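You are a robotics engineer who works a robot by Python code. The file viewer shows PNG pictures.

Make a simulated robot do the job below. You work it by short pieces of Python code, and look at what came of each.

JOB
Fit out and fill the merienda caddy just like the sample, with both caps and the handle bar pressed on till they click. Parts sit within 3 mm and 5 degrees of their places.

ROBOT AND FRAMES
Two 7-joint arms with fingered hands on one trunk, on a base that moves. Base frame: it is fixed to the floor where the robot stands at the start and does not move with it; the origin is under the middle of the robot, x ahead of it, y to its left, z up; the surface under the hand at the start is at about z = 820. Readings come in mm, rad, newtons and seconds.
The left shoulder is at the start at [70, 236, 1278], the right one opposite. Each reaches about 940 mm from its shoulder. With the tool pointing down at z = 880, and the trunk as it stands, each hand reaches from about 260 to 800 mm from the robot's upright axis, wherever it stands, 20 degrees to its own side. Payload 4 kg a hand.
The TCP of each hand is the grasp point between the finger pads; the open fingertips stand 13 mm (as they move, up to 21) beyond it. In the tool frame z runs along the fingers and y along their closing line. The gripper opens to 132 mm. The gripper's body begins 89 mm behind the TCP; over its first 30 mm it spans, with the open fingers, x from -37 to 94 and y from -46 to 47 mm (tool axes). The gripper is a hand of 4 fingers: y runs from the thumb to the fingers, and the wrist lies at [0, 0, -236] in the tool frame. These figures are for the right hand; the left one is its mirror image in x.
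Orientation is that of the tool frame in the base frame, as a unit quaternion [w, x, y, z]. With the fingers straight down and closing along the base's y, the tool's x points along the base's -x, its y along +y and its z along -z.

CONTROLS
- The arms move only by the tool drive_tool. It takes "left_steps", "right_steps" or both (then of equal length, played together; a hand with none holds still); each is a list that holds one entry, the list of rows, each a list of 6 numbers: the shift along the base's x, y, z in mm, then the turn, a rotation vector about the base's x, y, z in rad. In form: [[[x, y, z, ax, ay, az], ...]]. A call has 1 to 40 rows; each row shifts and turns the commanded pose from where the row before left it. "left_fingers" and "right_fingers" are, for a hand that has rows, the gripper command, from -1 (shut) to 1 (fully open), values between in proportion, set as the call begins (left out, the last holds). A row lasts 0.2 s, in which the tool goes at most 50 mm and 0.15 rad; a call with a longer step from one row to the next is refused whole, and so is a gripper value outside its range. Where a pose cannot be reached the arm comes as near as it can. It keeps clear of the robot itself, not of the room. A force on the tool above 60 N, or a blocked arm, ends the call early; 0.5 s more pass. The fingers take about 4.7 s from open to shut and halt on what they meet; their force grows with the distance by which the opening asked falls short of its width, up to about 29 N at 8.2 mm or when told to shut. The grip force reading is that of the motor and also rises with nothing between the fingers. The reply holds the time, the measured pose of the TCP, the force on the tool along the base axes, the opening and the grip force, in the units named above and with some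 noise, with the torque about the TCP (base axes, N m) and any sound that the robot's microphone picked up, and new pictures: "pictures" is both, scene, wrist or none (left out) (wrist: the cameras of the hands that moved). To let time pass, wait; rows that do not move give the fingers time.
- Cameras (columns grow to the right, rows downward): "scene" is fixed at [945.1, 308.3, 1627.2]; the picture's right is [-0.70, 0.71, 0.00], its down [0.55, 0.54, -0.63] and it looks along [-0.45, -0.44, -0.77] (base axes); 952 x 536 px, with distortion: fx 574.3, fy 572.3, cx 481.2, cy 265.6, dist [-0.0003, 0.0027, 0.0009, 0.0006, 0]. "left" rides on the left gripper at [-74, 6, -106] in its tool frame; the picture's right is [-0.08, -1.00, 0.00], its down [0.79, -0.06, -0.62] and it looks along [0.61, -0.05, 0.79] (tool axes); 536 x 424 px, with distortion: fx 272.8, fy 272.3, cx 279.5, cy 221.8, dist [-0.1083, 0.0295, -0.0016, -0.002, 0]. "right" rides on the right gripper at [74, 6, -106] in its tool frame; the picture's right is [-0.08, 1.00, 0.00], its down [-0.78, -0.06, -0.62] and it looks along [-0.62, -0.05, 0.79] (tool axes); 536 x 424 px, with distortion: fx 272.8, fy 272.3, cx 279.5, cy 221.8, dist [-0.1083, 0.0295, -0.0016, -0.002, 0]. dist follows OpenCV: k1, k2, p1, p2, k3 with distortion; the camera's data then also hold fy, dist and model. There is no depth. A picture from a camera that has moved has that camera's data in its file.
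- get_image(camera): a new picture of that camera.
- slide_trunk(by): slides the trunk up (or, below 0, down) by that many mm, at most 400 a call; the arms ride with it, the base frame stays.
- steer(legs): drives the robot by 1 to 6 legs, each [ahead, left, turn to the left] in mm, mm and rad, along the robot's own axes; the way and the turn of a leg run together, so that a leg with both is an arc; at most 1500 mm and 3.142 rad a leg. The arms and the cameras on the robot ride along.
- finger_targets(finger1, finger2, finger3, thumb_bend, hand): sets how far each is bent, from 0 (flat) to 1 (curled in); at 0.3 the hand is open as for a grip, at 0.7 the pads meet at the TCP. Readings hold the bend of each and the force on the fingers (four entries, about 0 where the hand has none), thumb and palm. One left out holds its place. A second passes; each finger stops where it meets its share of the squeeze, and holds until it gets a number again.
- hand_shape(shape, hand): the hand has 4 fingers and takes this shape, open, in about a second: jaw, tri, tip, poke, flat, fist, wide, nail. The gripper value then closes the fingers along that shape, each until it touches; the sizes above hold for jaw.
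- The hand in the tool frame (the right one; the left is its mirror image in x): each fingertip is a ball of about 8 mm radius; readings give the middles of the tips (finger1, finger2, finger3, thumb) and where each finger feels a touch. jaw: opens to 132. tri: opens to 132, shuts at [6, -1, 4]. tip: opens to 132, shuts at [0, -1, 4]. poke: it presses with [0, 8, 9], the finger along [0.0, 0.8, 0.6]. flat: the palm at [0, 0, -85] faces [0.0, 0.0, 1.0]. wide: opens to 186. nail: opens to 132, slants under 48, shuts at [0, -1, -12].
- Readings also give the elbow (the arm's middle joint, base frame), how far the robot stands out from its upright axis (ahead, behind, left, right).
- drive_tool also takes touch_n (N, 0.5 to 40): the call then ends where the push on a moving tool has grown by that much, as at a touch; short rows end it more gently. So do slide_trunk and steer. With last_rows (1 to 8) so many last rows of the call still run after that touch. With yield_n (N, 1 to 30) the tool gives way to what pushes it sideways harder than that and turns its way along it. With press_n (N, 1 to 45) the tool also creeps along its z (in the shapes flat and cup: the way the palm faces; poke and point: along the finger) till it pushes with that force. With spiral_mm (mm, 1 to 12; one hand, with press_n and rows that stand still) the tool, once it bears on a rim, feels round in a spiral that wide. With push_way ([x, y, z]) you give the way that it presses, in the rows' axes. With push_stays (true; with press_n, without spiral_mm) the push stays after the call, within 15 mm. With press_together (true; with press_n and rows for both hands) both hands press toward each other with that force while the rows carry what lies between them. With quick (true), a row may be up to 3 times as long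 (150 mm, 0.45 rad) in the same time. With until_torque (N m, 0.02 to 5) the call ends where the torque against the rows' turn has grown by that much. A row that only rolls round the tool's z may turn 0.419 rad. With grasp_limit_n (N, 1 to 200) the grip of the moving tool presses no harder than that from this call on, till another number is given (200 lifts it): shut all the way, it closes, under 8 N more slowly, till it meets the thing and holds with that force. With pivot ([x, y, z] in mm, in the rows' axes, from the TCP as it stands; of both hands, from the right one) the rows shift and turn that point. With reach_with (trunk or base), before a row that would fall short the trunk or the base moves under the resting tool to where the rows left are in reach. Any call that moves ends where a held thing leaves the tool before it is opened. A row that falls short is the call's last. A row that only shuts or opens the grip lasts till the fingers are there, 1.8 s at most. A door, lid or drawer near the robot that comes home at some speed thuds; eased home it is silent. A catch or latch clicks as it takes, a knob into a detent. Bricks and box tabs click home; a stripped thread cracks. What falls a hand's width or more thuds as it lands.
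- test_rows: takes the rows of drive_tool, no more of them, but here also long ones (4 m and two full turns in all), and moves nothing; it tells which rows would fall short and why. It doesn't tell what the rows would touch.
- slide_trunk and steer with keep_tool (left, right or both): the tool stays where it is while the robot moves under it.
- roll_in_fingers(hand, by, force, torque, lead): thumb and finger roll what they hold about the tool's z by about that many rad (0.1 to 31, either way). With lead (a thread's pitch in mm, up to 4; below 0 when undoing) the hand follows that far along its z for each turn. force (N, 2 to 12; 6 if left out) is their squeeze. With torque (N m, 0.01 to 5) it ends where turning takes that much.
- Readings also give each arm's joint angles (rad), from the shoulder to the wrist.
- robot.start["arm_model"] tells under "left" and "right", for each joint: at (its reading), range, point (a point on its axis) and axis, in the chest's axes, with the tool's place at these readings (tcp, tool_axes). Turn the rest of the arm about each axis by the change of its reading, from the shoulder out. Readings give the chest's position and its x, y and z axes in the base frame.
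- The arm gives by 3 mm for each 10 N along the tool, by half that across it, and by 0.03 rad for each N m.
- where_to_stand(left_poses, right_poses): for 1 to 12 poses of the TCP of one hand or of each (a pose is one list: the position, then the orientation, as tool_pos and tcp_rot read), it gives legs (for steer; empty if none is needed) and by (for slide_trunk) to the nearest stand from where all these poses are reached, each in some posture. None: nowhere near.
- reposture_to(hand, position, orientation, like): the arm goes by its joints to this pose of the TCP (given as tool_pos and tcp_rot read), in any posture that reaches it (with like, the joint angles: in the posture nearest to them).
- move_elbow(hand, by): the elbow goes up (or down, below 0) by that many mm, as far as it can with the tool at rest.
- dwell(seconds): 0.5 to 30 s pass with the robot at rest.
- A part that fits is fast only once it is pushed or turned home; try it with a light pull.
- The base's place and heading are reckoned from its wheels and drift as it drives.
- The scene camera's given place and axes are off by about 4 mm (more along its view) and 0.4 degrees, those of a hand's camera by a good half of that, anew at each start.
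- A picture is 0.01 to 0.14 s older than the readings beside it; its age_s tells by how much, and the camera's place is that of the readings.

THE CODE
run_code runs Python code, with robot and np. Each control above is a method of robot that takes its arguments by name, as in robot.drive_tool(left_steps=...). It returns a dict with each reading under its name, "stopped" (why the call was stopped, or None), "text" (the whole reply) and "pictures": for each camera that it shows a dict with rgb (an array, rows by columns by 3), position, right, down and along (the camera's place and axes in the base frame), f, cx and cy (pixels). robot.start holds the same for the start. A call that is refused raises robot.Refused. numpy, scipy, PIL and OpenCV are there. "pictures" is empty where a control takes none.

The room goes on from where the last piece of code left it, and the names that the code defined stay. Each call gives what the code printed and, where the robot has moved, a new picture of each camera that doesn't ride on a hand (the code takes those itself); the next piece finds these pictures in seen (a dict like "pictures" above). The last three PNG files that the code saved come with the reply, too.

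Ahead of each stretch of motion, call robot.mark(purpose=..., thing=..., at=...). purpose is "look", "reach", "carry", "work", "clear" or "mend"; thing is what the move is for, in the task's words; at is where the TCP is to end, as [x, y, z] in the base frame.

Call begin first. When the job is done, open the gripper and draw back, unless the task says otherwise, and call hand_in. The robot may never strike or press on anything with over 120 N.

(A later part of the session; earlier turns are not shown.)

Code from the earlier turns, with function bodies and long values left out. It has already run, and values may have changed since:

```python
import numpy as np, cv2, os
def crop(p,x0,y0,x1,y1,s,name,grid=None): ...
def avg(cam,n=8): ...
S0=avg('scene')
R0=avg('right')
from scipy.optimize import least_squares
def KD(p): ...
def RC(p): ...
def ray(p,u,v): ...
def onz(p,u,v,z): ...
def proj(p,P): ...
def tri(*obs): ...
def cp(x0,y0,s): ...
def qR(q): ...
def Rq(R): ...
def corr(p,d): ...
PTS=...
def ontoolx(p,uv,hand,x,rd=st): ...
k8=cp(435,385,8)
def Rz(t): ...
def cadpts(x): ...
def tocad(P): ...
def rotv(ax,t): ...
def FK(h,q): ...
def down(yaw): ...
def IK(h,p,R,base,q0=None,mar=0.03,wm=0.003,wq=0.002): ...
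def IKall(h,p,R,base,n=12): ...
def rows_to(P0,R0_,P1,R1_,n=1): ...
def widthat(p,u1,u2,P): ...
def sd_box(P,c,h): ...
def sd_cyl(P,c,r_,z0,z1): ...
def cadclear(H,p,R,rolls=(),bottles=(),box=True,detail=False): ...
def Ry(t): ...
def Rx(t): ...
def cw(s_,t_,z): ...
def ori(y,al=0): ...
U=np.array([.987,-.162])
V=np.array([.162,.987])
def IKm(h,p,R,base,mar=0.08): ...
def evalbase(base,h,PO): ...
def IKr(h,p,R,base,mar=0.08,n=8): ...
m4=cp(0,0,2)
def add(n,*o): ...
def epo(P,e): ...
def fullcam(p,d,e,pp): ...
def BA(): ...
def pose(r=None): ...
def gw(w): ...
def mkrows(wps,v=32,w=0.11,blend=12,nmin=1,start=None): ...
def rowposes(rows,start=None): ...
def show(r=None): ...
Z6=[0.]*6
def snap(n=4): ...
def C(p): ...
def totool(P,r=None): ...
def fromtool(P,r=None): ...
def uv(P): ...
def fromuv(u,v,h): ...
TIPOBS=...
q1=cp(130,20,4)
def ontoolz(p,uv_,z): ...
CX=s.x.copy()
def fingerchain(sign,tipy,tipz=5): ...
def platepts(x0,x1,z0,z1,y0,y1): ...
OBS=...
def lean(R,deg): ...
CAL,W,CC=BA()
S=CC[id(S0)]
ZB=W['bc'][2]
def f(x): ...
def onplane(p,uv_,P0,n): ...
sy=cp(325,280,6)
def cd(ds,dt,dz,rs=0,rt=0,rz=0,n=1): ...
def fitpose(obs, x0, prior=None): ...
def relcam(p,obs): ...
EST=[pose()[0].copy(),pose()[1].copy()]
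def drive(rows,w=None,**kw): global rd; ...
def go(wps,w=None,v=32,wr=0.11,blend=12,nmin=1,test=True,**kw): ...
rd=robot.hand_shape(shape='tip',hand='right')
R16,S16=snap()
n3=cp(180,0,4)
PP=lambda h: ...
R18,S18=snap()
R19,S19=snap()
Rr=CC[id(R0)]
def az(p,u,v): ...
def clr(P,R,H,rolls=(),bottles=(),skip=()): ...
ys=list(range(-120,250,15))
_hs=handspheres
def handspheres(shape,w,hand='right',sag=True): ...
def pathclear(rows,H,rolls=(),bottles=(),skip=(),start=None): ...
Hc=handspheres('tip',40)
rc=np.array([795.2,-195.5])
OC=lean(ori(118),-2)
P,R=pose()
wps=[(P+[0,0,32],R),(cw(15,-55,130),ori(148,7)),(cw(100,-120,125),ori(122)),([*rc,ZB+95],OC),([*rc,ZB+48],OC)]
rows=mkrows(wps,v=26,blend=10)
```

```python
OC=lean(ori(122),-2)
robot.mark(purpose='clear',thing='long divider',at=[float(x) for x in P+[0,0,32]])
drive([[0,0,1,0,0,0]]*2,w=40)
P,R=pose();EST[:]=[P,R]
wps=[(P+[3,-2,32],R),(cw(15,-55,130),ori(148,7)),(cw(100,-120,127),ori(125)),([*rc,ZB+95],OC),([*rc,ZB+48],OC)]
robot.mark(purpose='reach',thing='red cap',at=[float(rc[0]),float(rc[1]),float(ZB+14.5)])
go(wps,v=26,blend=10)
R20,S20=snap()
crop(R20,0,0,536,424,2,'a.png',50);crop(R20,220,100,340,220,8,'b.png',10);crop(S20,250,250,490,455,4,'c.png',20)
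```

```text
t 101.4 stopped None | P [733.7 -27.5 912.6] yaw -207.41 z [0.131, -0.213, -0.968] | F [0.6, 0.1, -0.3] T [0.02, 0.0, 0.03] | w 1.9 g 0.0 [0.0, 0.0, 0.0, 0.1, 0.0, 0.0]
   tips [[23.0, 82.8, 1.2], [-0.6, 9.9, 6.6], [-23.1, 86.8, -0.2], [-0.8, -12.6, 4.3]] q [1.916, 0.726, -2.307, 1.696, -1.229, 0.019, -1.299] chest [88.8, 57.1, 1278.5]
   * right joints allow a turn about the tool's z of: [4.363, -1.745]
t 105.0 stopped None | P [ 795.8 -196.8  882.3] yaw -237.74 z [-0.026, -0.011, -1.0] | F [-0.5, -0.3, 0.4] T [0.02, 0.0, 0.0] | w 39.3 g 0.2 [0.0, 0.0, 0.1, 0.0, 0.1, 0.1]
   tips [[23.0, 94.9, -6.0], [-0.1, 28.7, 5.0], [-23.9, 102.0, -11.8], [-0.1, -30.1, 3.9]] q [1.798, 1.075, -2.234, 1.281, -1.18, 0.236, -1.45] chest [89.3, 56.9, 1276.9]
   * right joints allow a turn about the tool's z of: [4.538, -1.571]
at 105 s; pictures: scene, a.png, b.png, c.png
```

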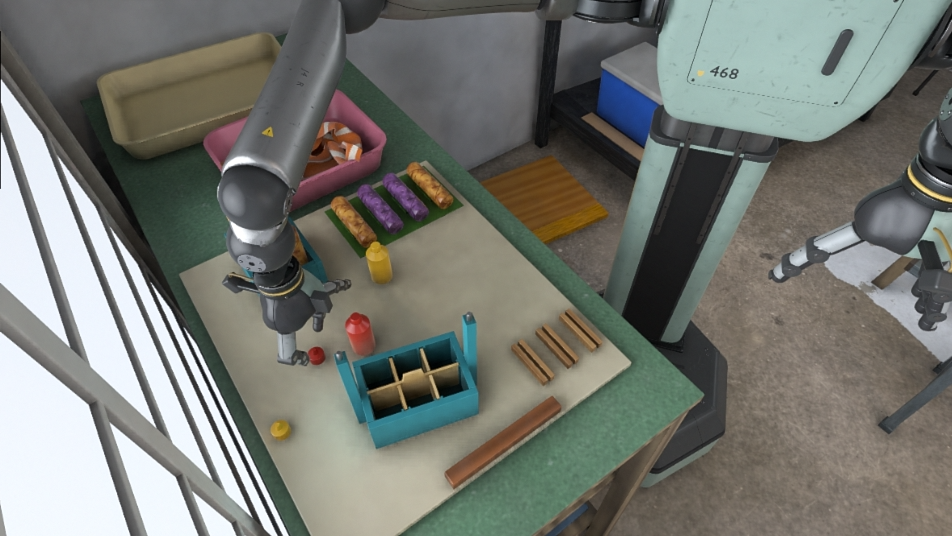

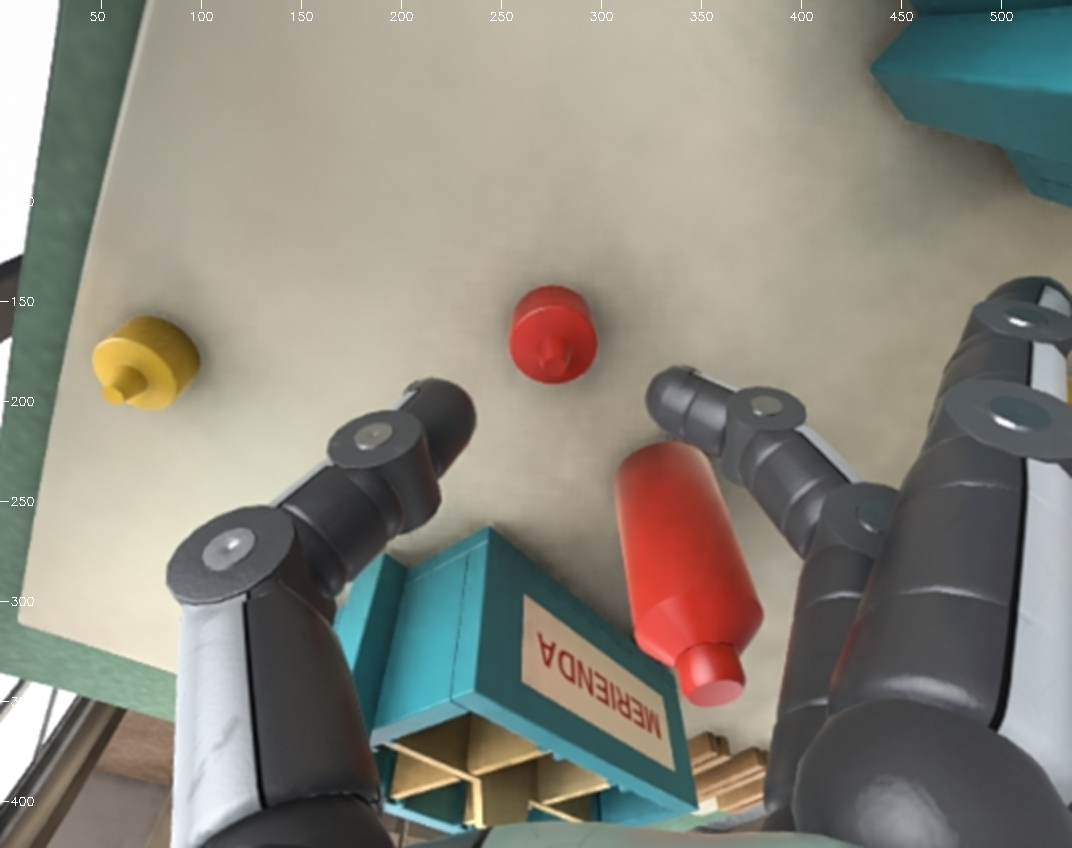

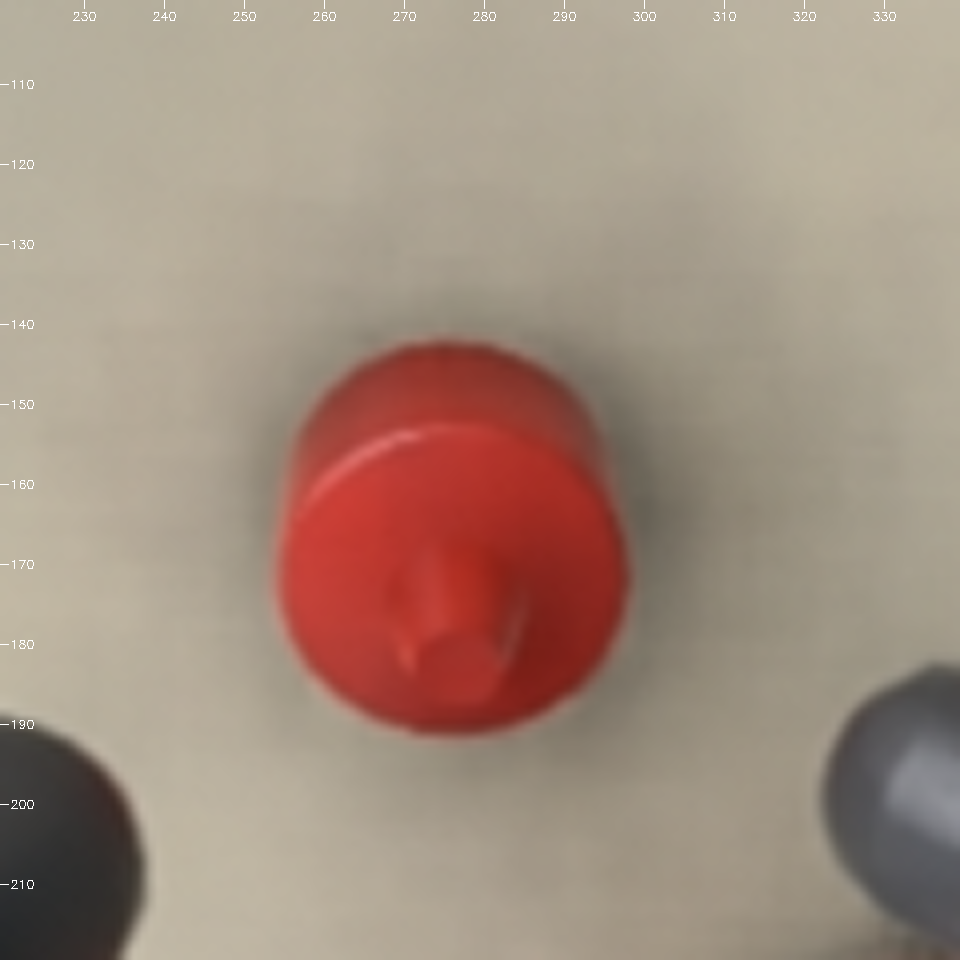

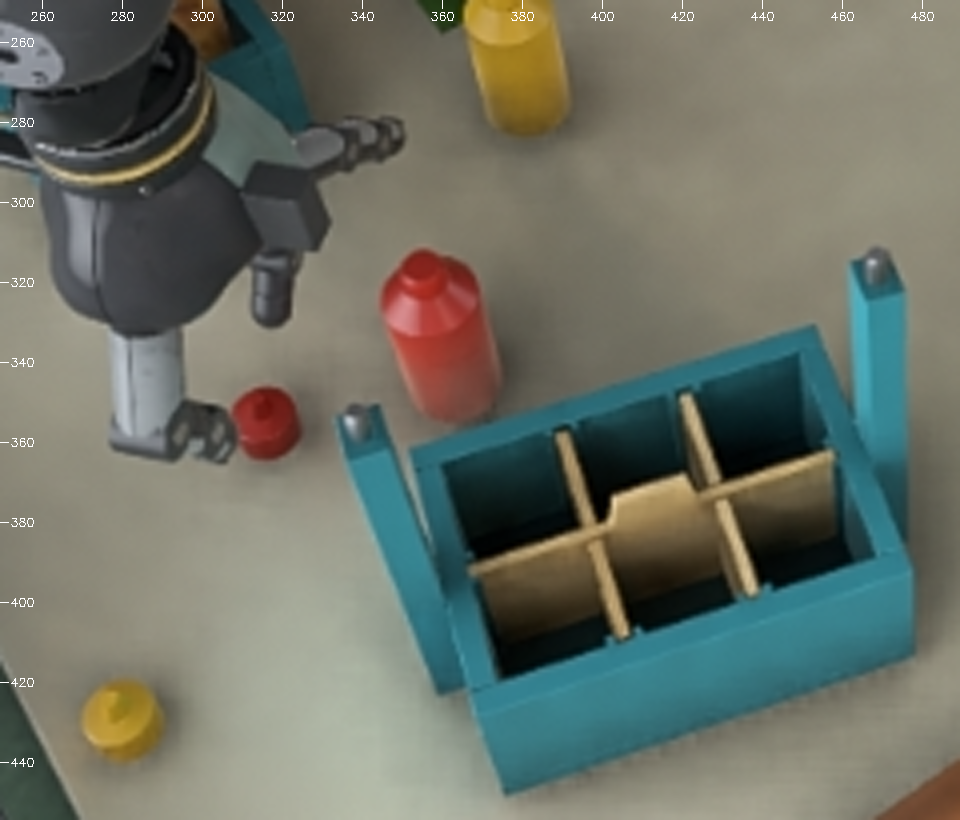

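```python
u8=cp(220,100,8);q5=cp(100,0,4)
add('rct',(R20,u8(459,668)));add('yct',(R20,m4(114,396)));add('rbt',(R20,m4(717,692)));add('c+-',(R20,m4(473,694)));add('c--',(R20,m4(697,808)))
add('c++',(R18,q1(137,151)),(R19,q5(81,147)));add('c+-',(R18,q1(843,83)),(R19,q5(1160,43)));add('ci++',(R18,q1(214,211)),(R19,q5(208,239)));add('ci+-',(R18,q1(783,154)),(R19,q5(1069,150)))
add('c-+',(R19,q5(423,1318)),(R16,m4(169,490)));add('ci-+',(R19,q5(476,1263)));add('c--',(R16,m4(125,78)));add('cb--',(R16,m4(258,116)));add('cb-+',(R16,m4(262,406)));add('speck',(R16,m4(935,146)))
add('hb1',(R16,m4(91,541)));add('hb2',(R16,m4(108,578)));add('hb3',(R16,n3(326,985)),(S0,k8(936,86)));add('hb4',(R16,n3(335,1071)),(S0,k8(1011,165)));add('dla',(R16,n3(417,1099)));add('dlb',(R16,n3(323,239)))
CAL,W,CC=BA();S=CC[id(S0)];ZB=W['bc'][2];print(ZB)
for p,t,o in TIPOBS: print(proj(C(p),fromtool(t,p['rd']))[0]-o)
cs=np.array([W[k] for k in('c--','c-+','c++','c+-','ci--','ci-+','ci++','ci+-')])
s=least_squares(f,[733,-28,-.44,77,53,67,43]);print(s.x,np.degrees(s.x[2]),s.fun.std(),cs[:,2]-ZB)
CX[:3]=s.x[:3];cy=np.degrees(CX[2]);ZR=cs[:,2].mean()
for k in('rct','yct','rbt','ybt','hb1','hb2','hb3','hb4'):print(k,W[k],W[k][2]-ZB,[np.round(proj(CC[id(p)],W[k])[0]-o,1).tolist() for p,o in PTS[k]])
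c20=CC[id(R20)];print('pic corr',c20['position']-C(R20)['position'])
def circfit(c_,pts,z):
    X=np.array([onz(c_,*q,z)[:2] for q in pts]);s=least_squares(lambda x:np.linalg.norm(X-x[:2],axis=1)-x[2],[*X.mean(0),10]);return s.x
for h in (12,14,16): print(h,circfit(c20,[u8(*q) for q in [(278,580),(630,580),(455,738),(450,421),(335,695),(575,695),(335,468),(575,465)]],ZB+h))
print('base',circfit(c20,[u8(*q) for q in [(450,341),(350,377),(550,377),(300,435),(598,435)]],ZB))
print('pip',ontoolx(C(R20),m4(229,549),'right',11,rd),'dip',ontoolx(C(R20),m4(373,436),'right',10,rd),'f dip',ontoolx(C(R20),m4(763,405),'right',10,rd),'pip',ontoolx(C(R20),m4(878,515),'right',11,rd))
```

```text
cost 89.59031182075627 206 epoch [ 0.12 -0.31] -0.14749673149043965
scene [-0.31  0.06 -2.13] [-0.15  0.34  0.52] sd [1.74 1.73 0.91] [0.11 0.11 0.08]
right [-1.38 -0.91  3.11] [-0.1   0.11 -0.03] sd [0.51 0.63 0.53] [0.08 0.09 0.07]
left [ 1.28  1.11 -0.74] [-0.11 -0.05  0.1 ] sd [1.36 1.4  1.49] [0.19 0.15 0.17]
834.6240290045231
[0.91 2.43]
[1.56 1.27]
[1.22 0.13]
[2.73 3.75]
[1.54 0.94]
[734.04 -28.75  -0.45  76.33  53.57  66.8   43.68] -25.847505758605173 0.12282594919833892 [69.7  69.72 69.82 69.87 69.8  69.7  69.62 69.69]
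rct [ 795.59 -197.17  856.93] 22.301166516651847 [[-0.3, 0.0], [0.0, -0.3], [0.0, 0.1]]
yct [ 903.85 -133.69  858.  ] 23.37197971892408 [[-0.2, 0.2], [-0.5, 0.2], [0.1, 0.1]]
rbt [ 730.62 -161.45  917.85] 83.22898950801039 [[0.2, -0.3], [0.0, 0.2], [-0.1, -0.1]]
ybt [ 619.4  -249.69  917.86] 83.23228794172383 [[0.2, -0.1], [0.1, 0.8], [0.0, -0.3]]
hb1 [785.51  83.1  849.27] 14.642340695908274 [[-0.0, -0.0], [0.2, 0.1], [-0.1, -0.1]]
hb2 [789.74 102.76 850.09] 15.468577503013762 [[-0.1, -0.0], [-0.9, -0.1], [0.4, 0.2]]
hb3 [596.46 115.51 848.99] 14.36402889804333 [[-0.2, -0.1], [0.5, -0.1]]
hb4 [600.51 135.5  851.06] 16.437504156049954 [[-0.1, -0.0], [0.1, -0.0]]
pic corr [-0.04  0.17 -0.01]
12 [ 795.9  -197.68   12.47]
14 [ 796.43 -198.61   12.29]
16 [ 796.96 -199.54   12.1 ]
base [ 796.71 -198.81   11.93]
pip [ 11.   -53.44 -44.47] dip [ 10.   -36.98 -13.63] f dip [ 10.    43.3  -11.26] pip [ 11.    51.97 -44.53]
at 105 s; pictures: none, as the robot has not moved
```

```python
rc=np.array([795.7,-197.4])
off=EST[0]-pose()[0];print(off)
go([([rc[0]+off[0]*.7,rc[1]+off[1]*.7,ZB+22],OC),([rc[0]+off[0]*.7,rc[1]+off[1]*.7,ZB+13.8],OC)],v=6,blend=2,touch_n=2)
print(pose()[0]-[*rc,ZB])
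R21,S21=snap()
crop(R21,200,140,360,260,6,'a.png',10)
```

```text
[-0.42  0.91  0.06]
t 107.2 stopped None | P [ 794.2 -198.2  848. ] yaw -237.74 z [-0.026, -0.011, -1.0] | F [0.3, -0.4, 0.7] T [0.0, -0.01, 0.01] | w 39.3 g 0.1 [0.0, 0.0, 0.0, 0.1, 0.0, 0.1]
   tips [[23.0, 94.9, -6.0], [-0.1, 28.7, 5.0], [-23.9, 102.0, -11.8], [-0.1, -30.1, 3.9]] q [1.672, 1.068, -2.154, 1.237, -1.138, 0.208, -1.464] chest [89.4, 57.0, 1277.3]
   * right joints allow a turn about the tool's z of: [4.538, -1.571]
[-1.5  -0.8  13.38]
at 107 s; pictures: scene, a.png
```

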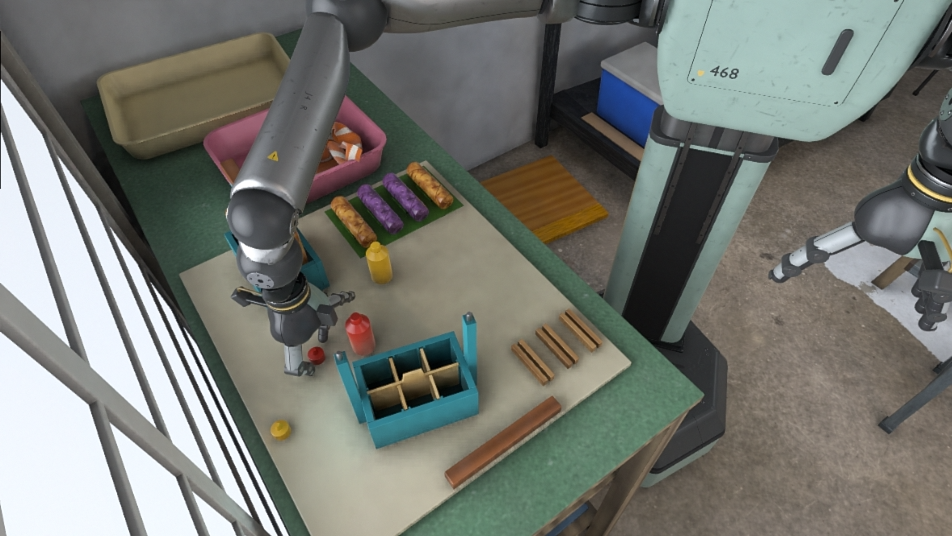

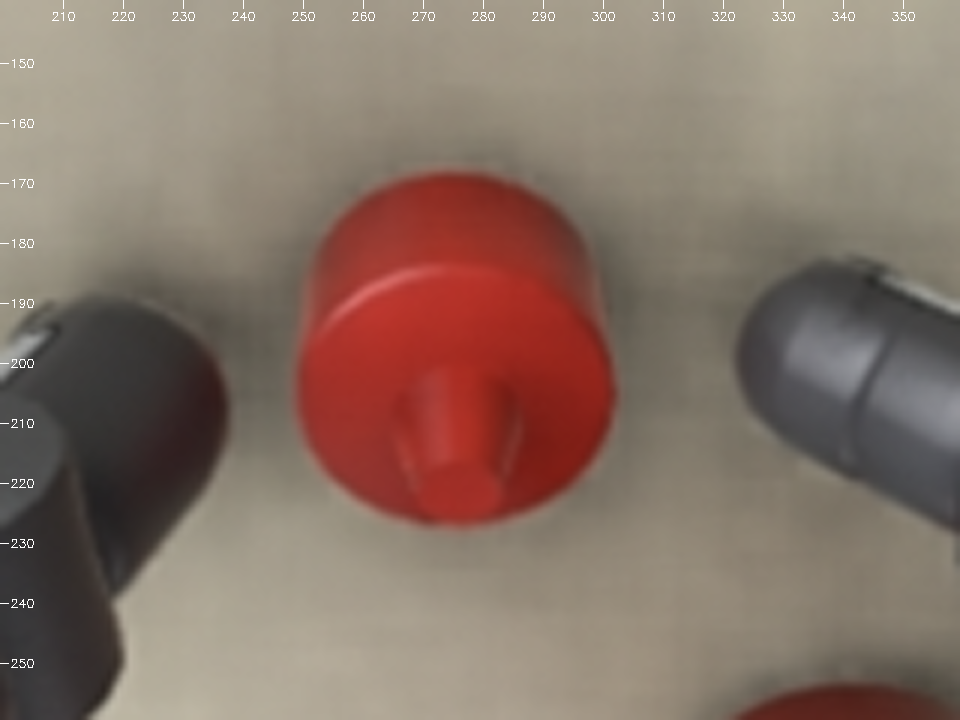

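```python
P,R=pose();d=-1.7*R[:,1]+0.3*R[:,0];d[2]=0
drive([[*(d/2),0,0,0]]*2+[Z6]*3,w=0,grasp_limit_n=8)
R22,_=snap(2)
robot.mark(purpose='carry',thing='red cap',at=[730.6,-161.4,float(ZB+88)])
if rd['right_finger forces'][4]>3: drive([[0,0,3,0,0,0]]*2+[Z6])
R23,_=snap(2)
crop(np.concatenate([p['rgb'][150:250,215:345] for p in (R22,R23)],0),0,0,130,200,6,'a.png')
```

```text
t 109.4 stopped None | P [ 797.  -195.5  848.2] yaw -237.74 z [-0.026, -0.011, -1.0] | F [0.9, -0.6, 0.1] T [0.0, 0.02, 0.01] | w 21.1 g 7.9 [0.0, 7.3, 0.0, 0.1, 7.3, 0.1]
   tips [[23.2, 86.8, -0.2], [0.0, 17.0, 4.9], [-23.6, 79.8, 2.6], [-0.5, -19.7, 3.6]] q [1.667, 1.059, -2.154, 1.227, -1.136, 0.211, -1.468] chest [89.3, 56.9, 1277.3]
   * right_mean force: [-0.14, -0.49, 0.19]
   * right_touch: [-, [-0.7, 12.1, 5.4], -, [0.3, -13.0, 3.5]]
   * right joints allow a turn about the tool's z of: [4.538, -1.571]
t 110.1 stopped None | P [ 796.  -198.2  854.4] yaw -237.74 z [-0.026, -0.011, -1.0] | F [-0.5, -0.5, -0.3] T [-0.01, -0.01, 0.0] | w 21.1 g 8.1 [0.1, 7.3, 0.0, 0.1, 7.3, 0.1]
   tips [[23.2, 86.8, -0.2], [0.0, 17.0, 4.9], [-22.5, 77.7, 4.2], [-0.5, -19.7, 3.6]] q [1.681, 1.066, -2.152, 1.234, -1.152, 0.209, -1.471] chest [89.3, 56.9, 1277.3]
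   * right_touch: [-, [0.0, 11.6, 5.0], -, [-0.7, -12.5, 3.4]]
   * right joints allow a turn about the tool's z of: [4.538, -1.571]
at 110 s; pictures: scene, a.png
```

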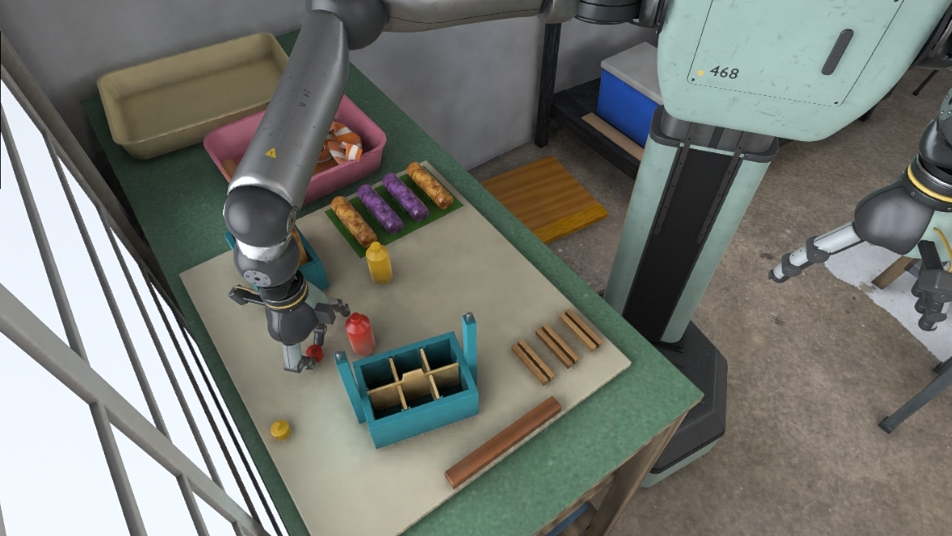

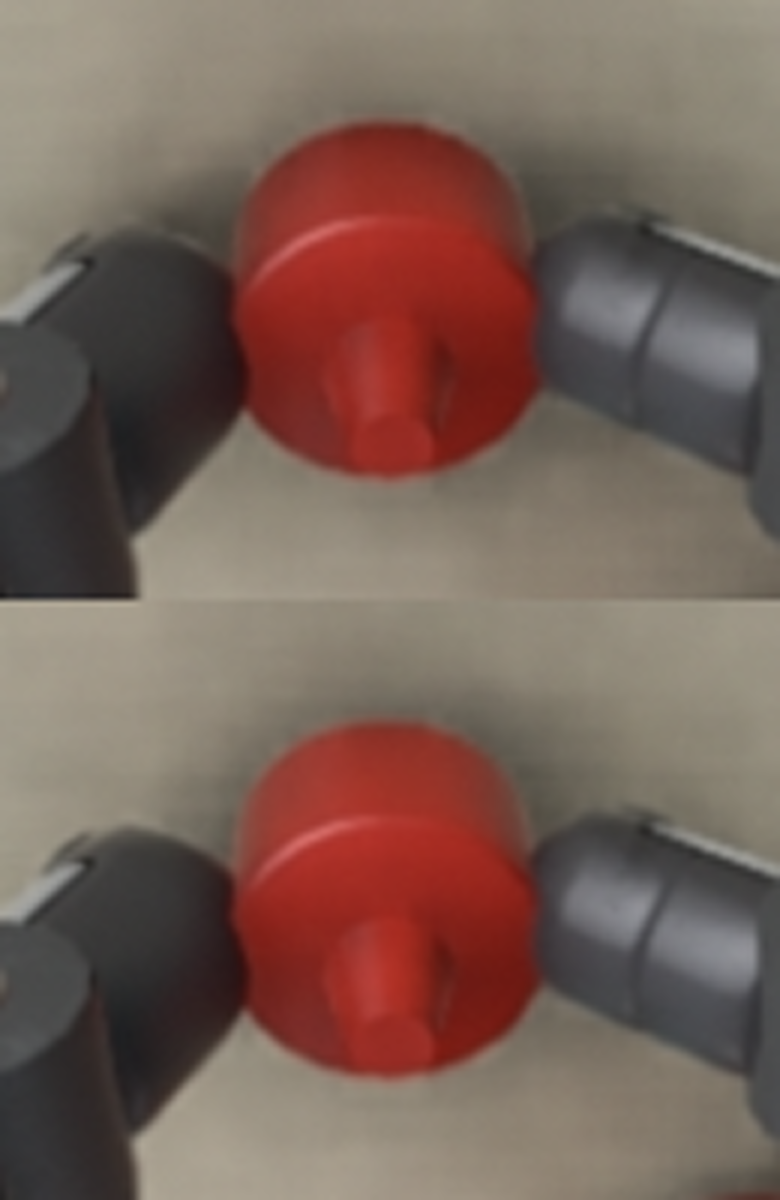

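```python
rb=W['rbt'][:2];OBS['rb']=('c',list(rb),19,0,70);OBS.pop('rc')
P,R=EST
wps=[([P[0],P[1],ZB+112],OC),([rb[0]+4,rb[1]-2,ZB+118],OC),([*rb,ZB+101],OC)]
Hh=np.r_[handspheres('tip',21),[[0,0,6,13]]]
print(pathclear(mkrows(wps,v=22,blend=8),Hh))
go(wps,v=22,blend=8)
print(pose()[0]-[*rb,ZB])
R24,S24=snap()
crop(R24,205,80,355,250,6,'a.png',10);crop(S24,325,280,395,365,12,'b.png',5);crop(R20,295,210,395,365,6,'c.png',10)
```

```text
{'rb': 12.0, 'yb': 29.3, 'sample': 19.3, 'sample2': 11.6, 'sample3': 32.3, 'board': 4.1}
t 112.7 stopped None | P [ 730.7 -159.7  936.7] yaw -238.15 z [-0.035, -0.022, -0.999] | F [0.6, -0.3, 0.7] T [0.01, -0.04, -0.01] | w 20.5 g 7.6 [0.0, 7.3, 0.0, 0.1, 7.4, 0.0]
   tips [[23.2, 86.8, -0.2], [0.0, 17.0, 4.9], [-22.5, 77.7, 4.2], [-0.5, -19.7, 3.6]] q [1.908, 1.204, -2.105, 1.637, -1.382, 0.112, -1.248] chest [89.2, 56.9, 1276.9]
   * right_touch: [-, [0.1, 11.9, 4.4], -, [-0.5, -12.8, 3.4]]
   * right joints allow a turn about the tool's z of: [4.189, -1.745]
[  0.08   1.75 102.08]
at 113 s; pictures: scene, a.png, b.png, c.png
```

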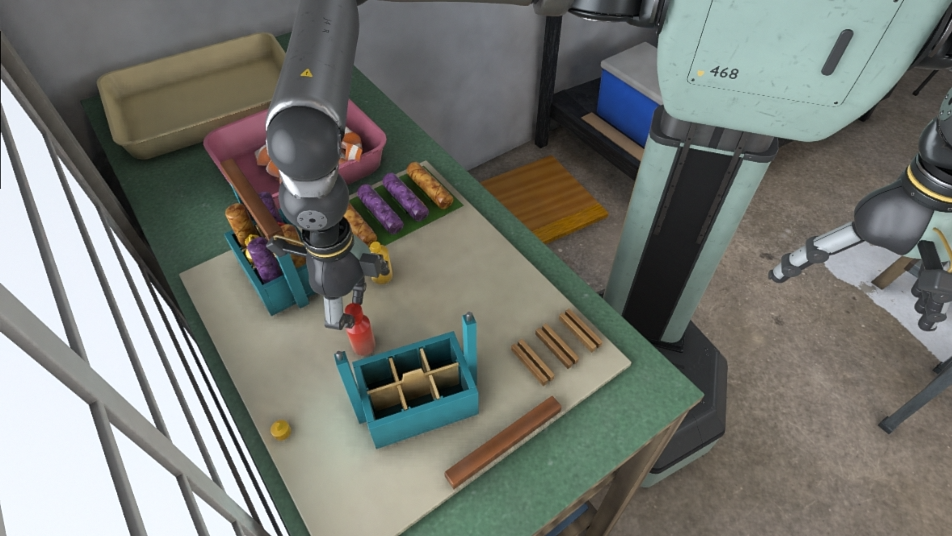

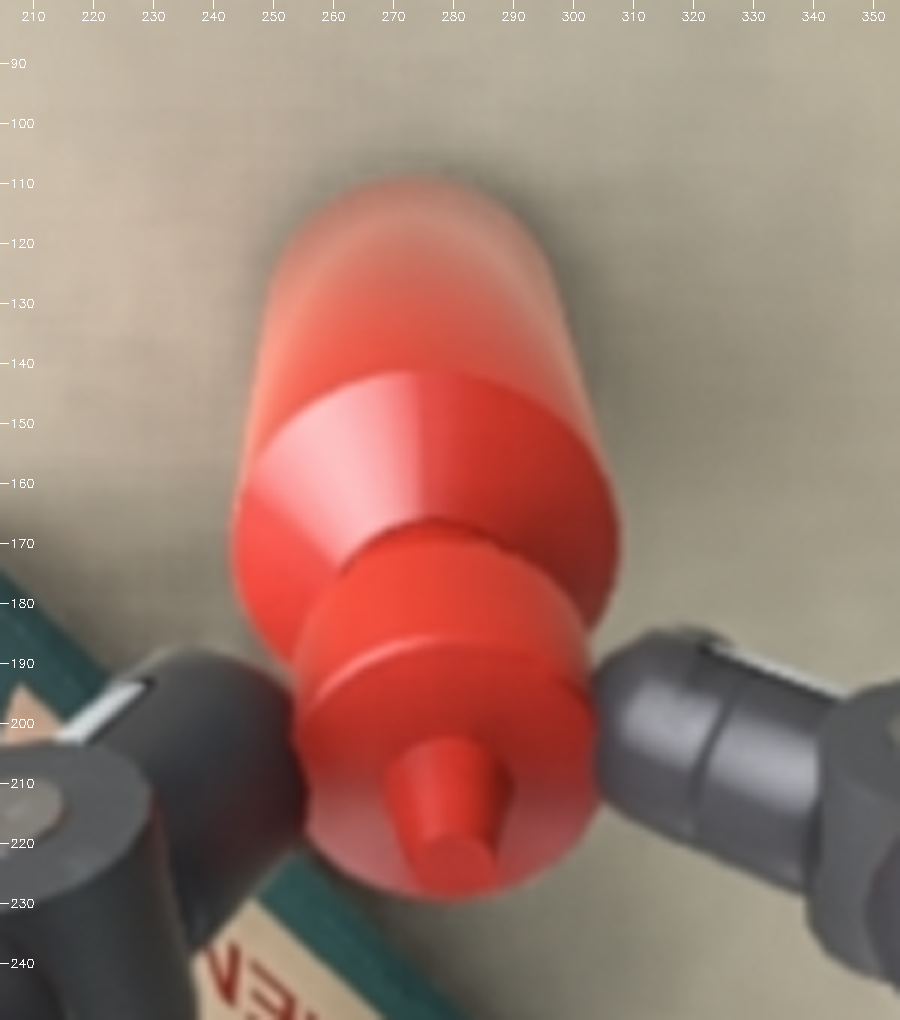

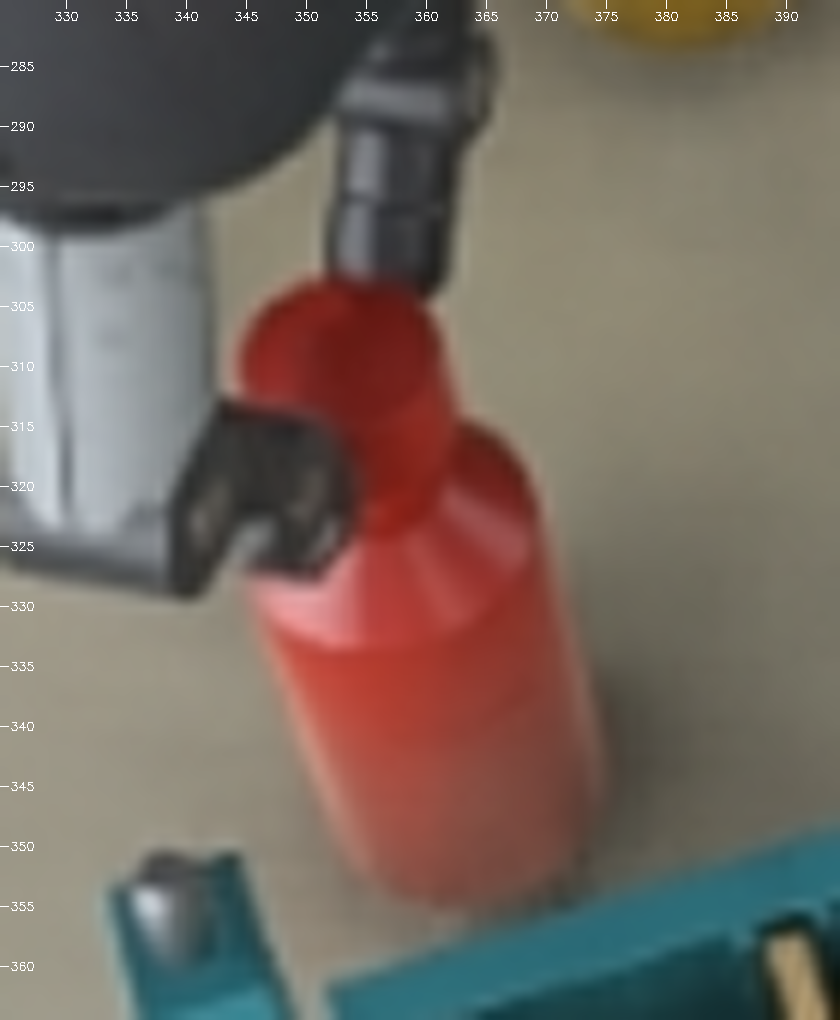

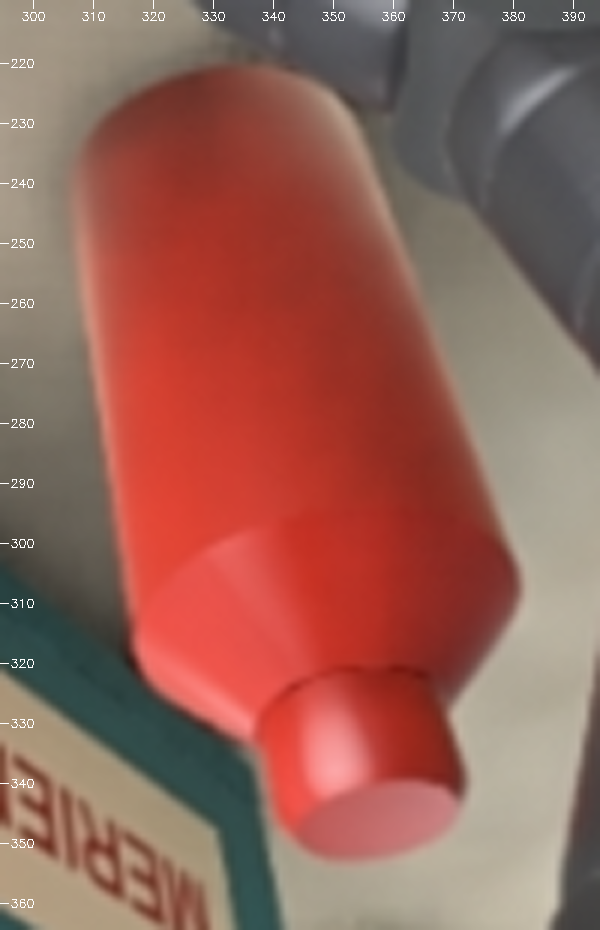

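```python
def circres(c_,pts,xy,z,r_): return np.array([np.linalg.norm(onz(c_,*q,z)[:2]-xy)-r_ for q in pts])
b6=cp(295,210,6);a6=cp(205,80,6);c6_=cp(200,140,6)
sh20=[b6(*q) for q in [(133,640),(150,600),(215,545),(330,510),(450,518),(505,552),(522,592)]];nk20=[b6(*q) for q in [(256,722),(290,688),(345,669),(400,668),(437,682)]]
sh24=[a6(*q) for q in [(231,550),(250,474),(310,408),(425,369),(530,397),(590,455),(621,540),(603,615),(262,637)]];nk24=[a6(*q) for q in [(365,543),(400,522),(432,516),(465,522),(500,542)]]
c24=C(R24)
def fb(x): return np.r_[circres(c20,sh20,rb,ZB+x[0],x[1]),circres(c20,nk20,rb,ZB+x[2],x[3]),circres(c24,sh24,x[4:6],ZB+x[0],x[1]),circres(c24,nk24,x[4:6],ZB+x[2],x[3])]
s=least_squares(fb,[63,19,75,8,*rb]);print('bottle',s.x,s.fun.std());BOT=s.x[:4].copy();bxy=s.x[4:6]
c21=C(R21)
rim21=[c6_(*q) for q in [(297,385),(335,305),(450,264),(570,300),(617,388),(570,485),(455,526),(345,487)]];bs21=[c6_(*q) for q in [(320,250),(370,194),(453,170),(540,196),(590,255)]]
def fc(x): return np.r_[circres(c21,rim21,x[:2],ZB+x[2],x[3]),circres(c21,bs21,x[:2],ZB,x[4]),2*(onz(c21,*c6_(457,494),ZB+x[5])[:2]-x[:2]),0.5*(x[5]-22.5),1*(x[3]-x[4])]
s=least_squares(fc,[*rc,12,12.3,12,22.5]);print('cap',s.x,s.fun.std());CAP=s.x[2:].copy()
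rim24=[a6(*q) for q in [(296,750),(335,675),(445,635),(560,668),(600,740),(565,858),(450,900),(340,862)]]
zb=pose()[0][2]-13.6
s=least_squares(lambda x:circres(c24,rim24,x,zb+CAP[0],CAP[1]),rb);print('cap now',s.x,s.fun.std(),'tip',onz(c24,*a6(454,868),zb+CAP[3]),'bottom',least_squares(lambda x:circres(c24,[a6(*q) for q in [(305,635),(345,575),(440,540),(530,565),(582,625)]],x,zb,CAP[2]),rb).x)
print('offset bottle-cap',bxy-s.x,'tcp',pose()[0],EST[0])
s12=cp(325,280,12)
print('scene cap',least_squares(lambda x:circres(S,[s12(*q) for q in [(238,362),(262,310),(320,279),(400,288),(436,322)]],x,zb+CAP[0],CAP[1]),rb).x,'scene bottle',least_squares(lambda x:circres(S,[s12(*q) for q in [(500,435),(540,505),(520,570),(450,628),(350,648),(270,620)]],x,ZB+BOT[0],BOT[1]),rb).x)
```

```text
bottle [  63.68   18.54   73.8     8.98  731.15 -160.51] 0.3219024548413853
cap [ 797.31 -197.1    12.8    12.42   12.75   24.19] 0.3080740048916616
cap now [ 730.87 -161.33] 0.26367601637142746 tip [ 730.99 -161.07  947.29] bottom [ 731.11 -161.88]
offset bottle-cap [0.27 0.82] tcp [ 730.7 -159.7  936.7] [ 730.65 -160.92  935.95]
scene cap [ 731.84 -160.56] scene bottle [ 731.74 -160.98]
at 113 s; pictures: none, as the robot has not moved
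```

```python
robot.mark(purpose='work',thing='red cap',at=[float(rb[0]),float(rb[1]),float(ZB+87)])
drive([[0.1,0.3,-1.5,0,0,0]]*2+[[0,0,-1.5,0,0,0]]*9,touch_n=4)
print(pose()[0]-[*rb,ZB])
R25,S25=snap()
crop(R25,205,80,355,250,6,'a.png',10);crop(S25,325,280,395,365,12,'b.png',5)
```

```text
t 115.3 stopped stopped in row 11 (right hand): the force on the tool changed by as much as was asked; the commanded pose now lies on the row's line, as far along as the tool got | P [ 730.2 -160.4  923.6] yaw -238.05 z [-0.032, -0.021, -0.999] | F [0.5, 0.1, 1.8] T [0.0, -0.02, -0.02] | w 21.1 g 8.2 [0.0, 7.8, 0.0, 0.1, 8.3, 0.0]
   tips [[23.2, 86.8, -0.2], [0.0, 17.0, 4.9], [-22.5, 77.7, 4.2], [-0.5, -19.7, 3.6]] q [1.88, 1.203, -2.107, 1.63, -1.354, 0.103, -1.25] chest [88.9, 57.0, 1276.9]
   * right_touch: [-, [0.0, 12.3, 5.3], -, [-0.3, -12.7, 4.7]]
   * right joints allow a turn about the tool's z of: [4.189, -1.745]
   * stopped in row 11 (right hand): the force on the tool changed by as much as was asked; the commanded pose now lies on the row's line, as far along as the tool got
[-0.42  1.05 88.98]
at 115 s; pictures: scene, a.png, b.png
```

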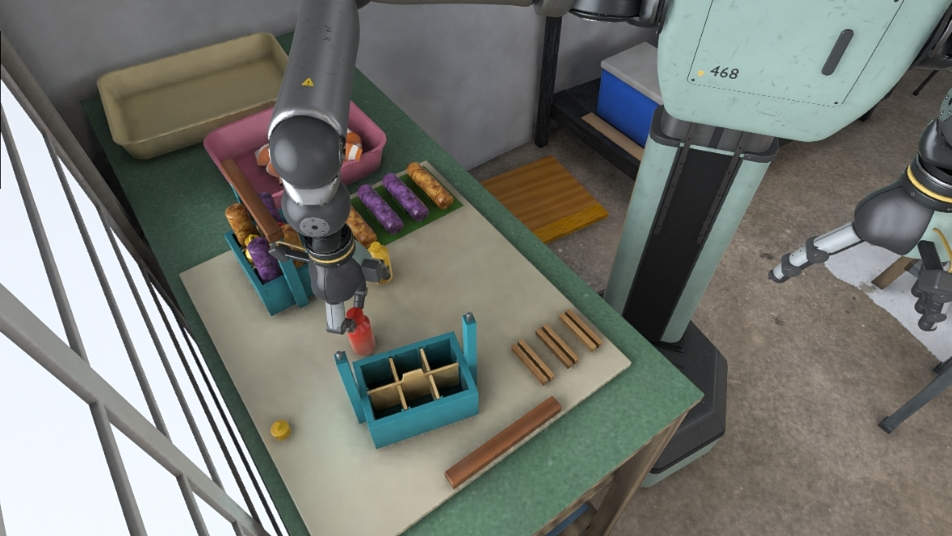

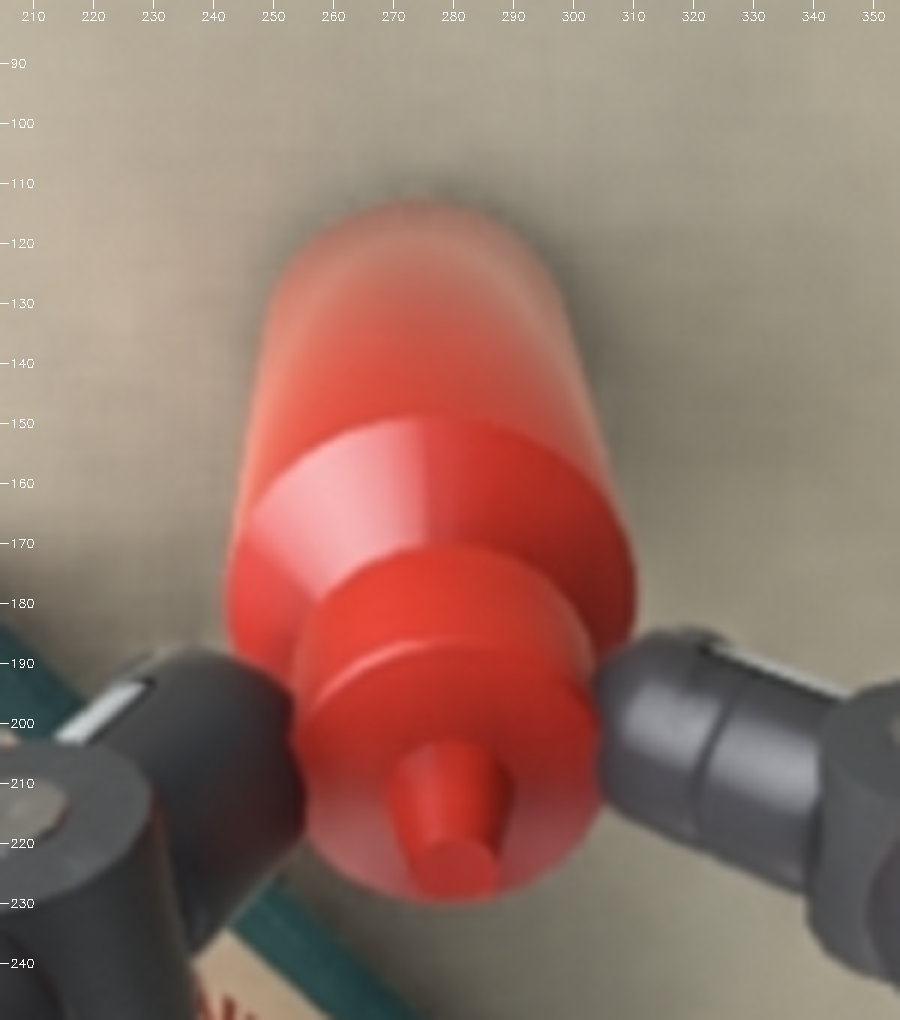

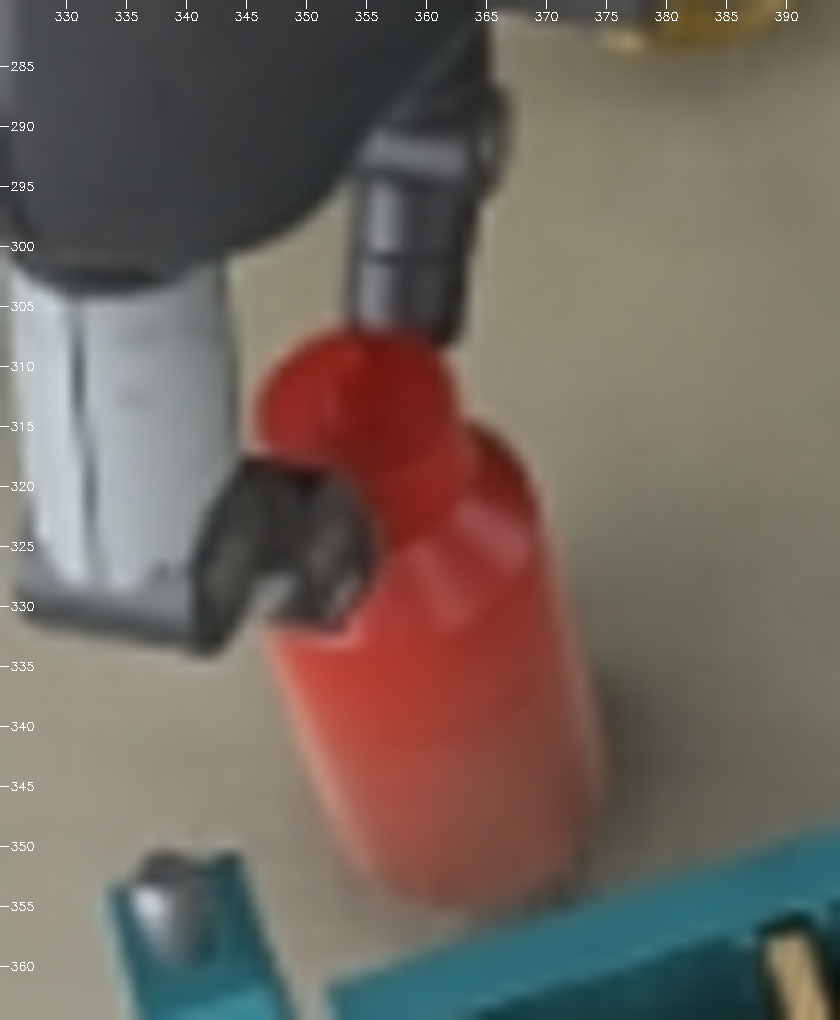

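```python
drive([Z6]*2+[[0,0,-1,0,0,0]]*7,w=0,grasp_limit_n=18,touch_n=18)
print(pose()[0]-[*rb,ZB])
R25,S25=snap()
crop(R25,205,80,355,250,6,'a.png',10);crop(S25,325,280,395,365,12,'b.png',5)
```

```text
t 117.5 stopped None | P [ 732.  -160.2  921.6] yaw -238.06 z [-0.029, -0.023, -0.999] | F [1.0, 0.2, 9.1] T [0.04, 0.0, 0.01] | w 21.5 g 17.7 [0.0, 16.1, 0.0, 0.0, 18.7, 0.1]
   tips [[23.7, 78.5, 3.2], [0.0, 17.0, 4.9], [-22.5, 77.7, 4.2], [0.3, -19.9, 3.7]] q [1.869, 1.201, -2.105, 1.627, -1.344, 0.099, -1.25] chest [87.8, 56.7, 1278.3]
   * right_touch: [-, [-0.7, 11.8, 3.1], -, [0.9, -11.3, 3.0]]
   * right joints allow a turn about the tool's z of: [4.189, -1.745]
[ 1.38  1.25 86.98]
at 118 s; pictures: scene, a.png, b.png
```

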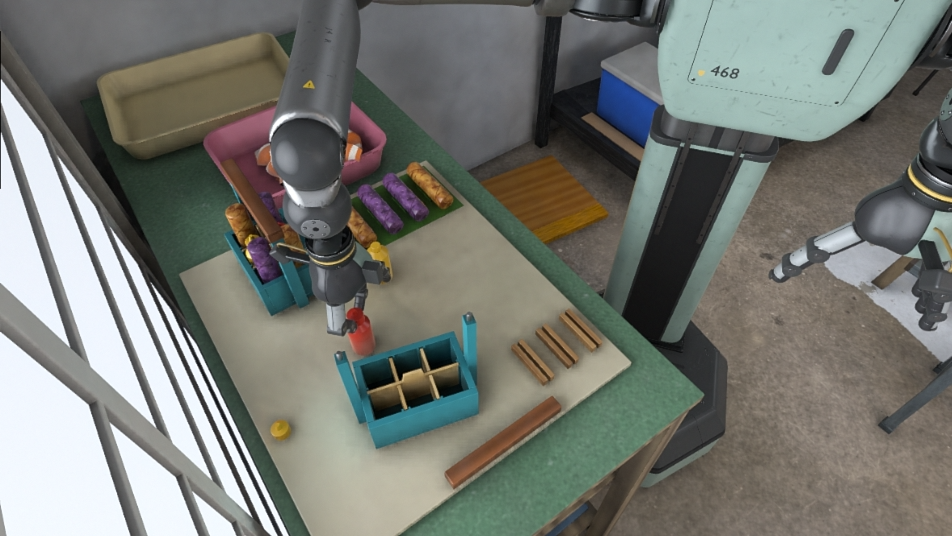

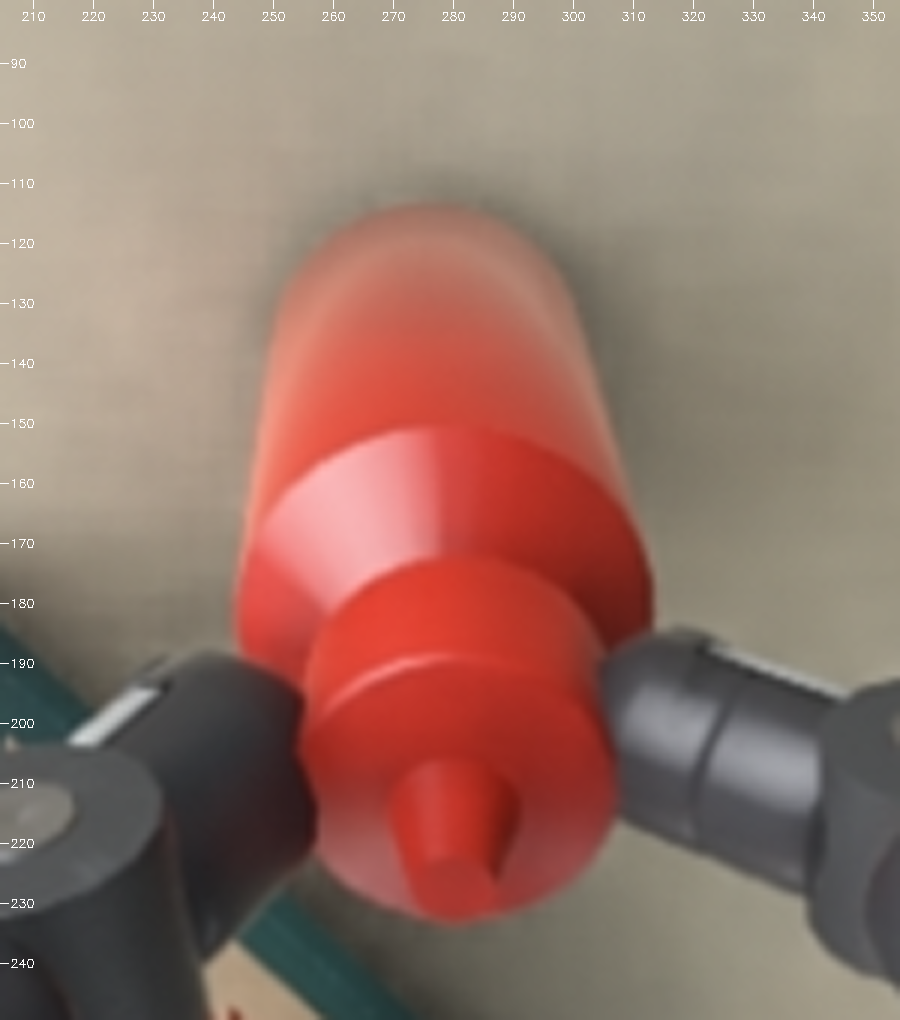

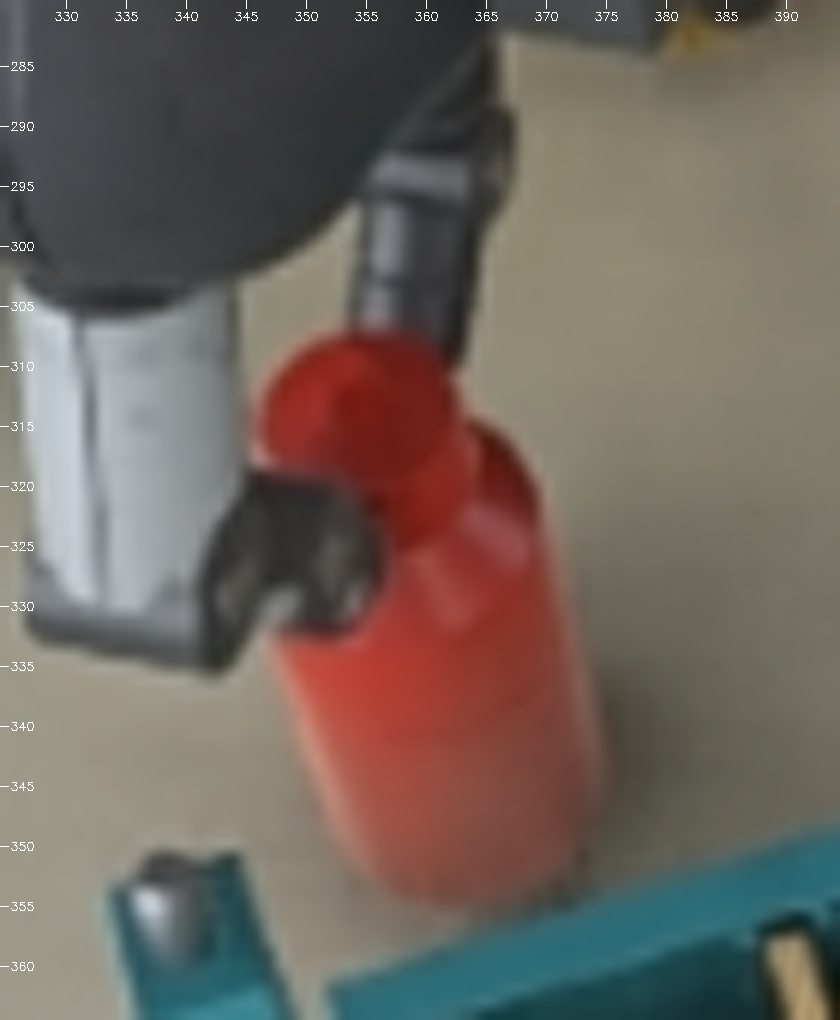

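```python
for i in range(3):
    drive([[0,0,-1,0,0,0]]*3)
    print(pose()[0]-[*rb,ZB])
    if 'heard' in rd['text'] or rd['right_wrist_force'][2]>24 or pose()[0][2]-ZB<83.5: break
R25,S25=snap()
crop(R25,205,80,355,250,6,'a.png',10);crop(S25,325,280,395,365,12,'b.png',5)
```

```text
t 118.3 stopped None | P [ 731.9 -159.5  919.5] yaw -238.00 z [-0.029, -0.018, -0.999] | F [0.7, 0.0, 9.9] T [0.01, -0.02, -0.04] | w 21.4 g 18.4 [0.1, 16.7, 0.0, 0.1, 17.2, 0.0]
   tips [[23.7, 78.5, 3.2], [0.0, 17.0, 4.9], [-22.5, 77.7, 4.2], [0.7, -17.8, 2.0]] q [1.866, 1.201, -2.105, 1.627, -1.339, 0.098, -1.25] chest [87.5, 56.7, 1278.3]
   * right_touch: [-, [-0.1, 11.7, 2.7], -, [-0.3, -12.3, 1.0]]
   * right joints allow a turn about the tool's z of: [4.189, -1.745]
   * heard: snap
[ 1.28  1.95 84.88]
at 118 s; pictures: scene, a.png, b.png
```

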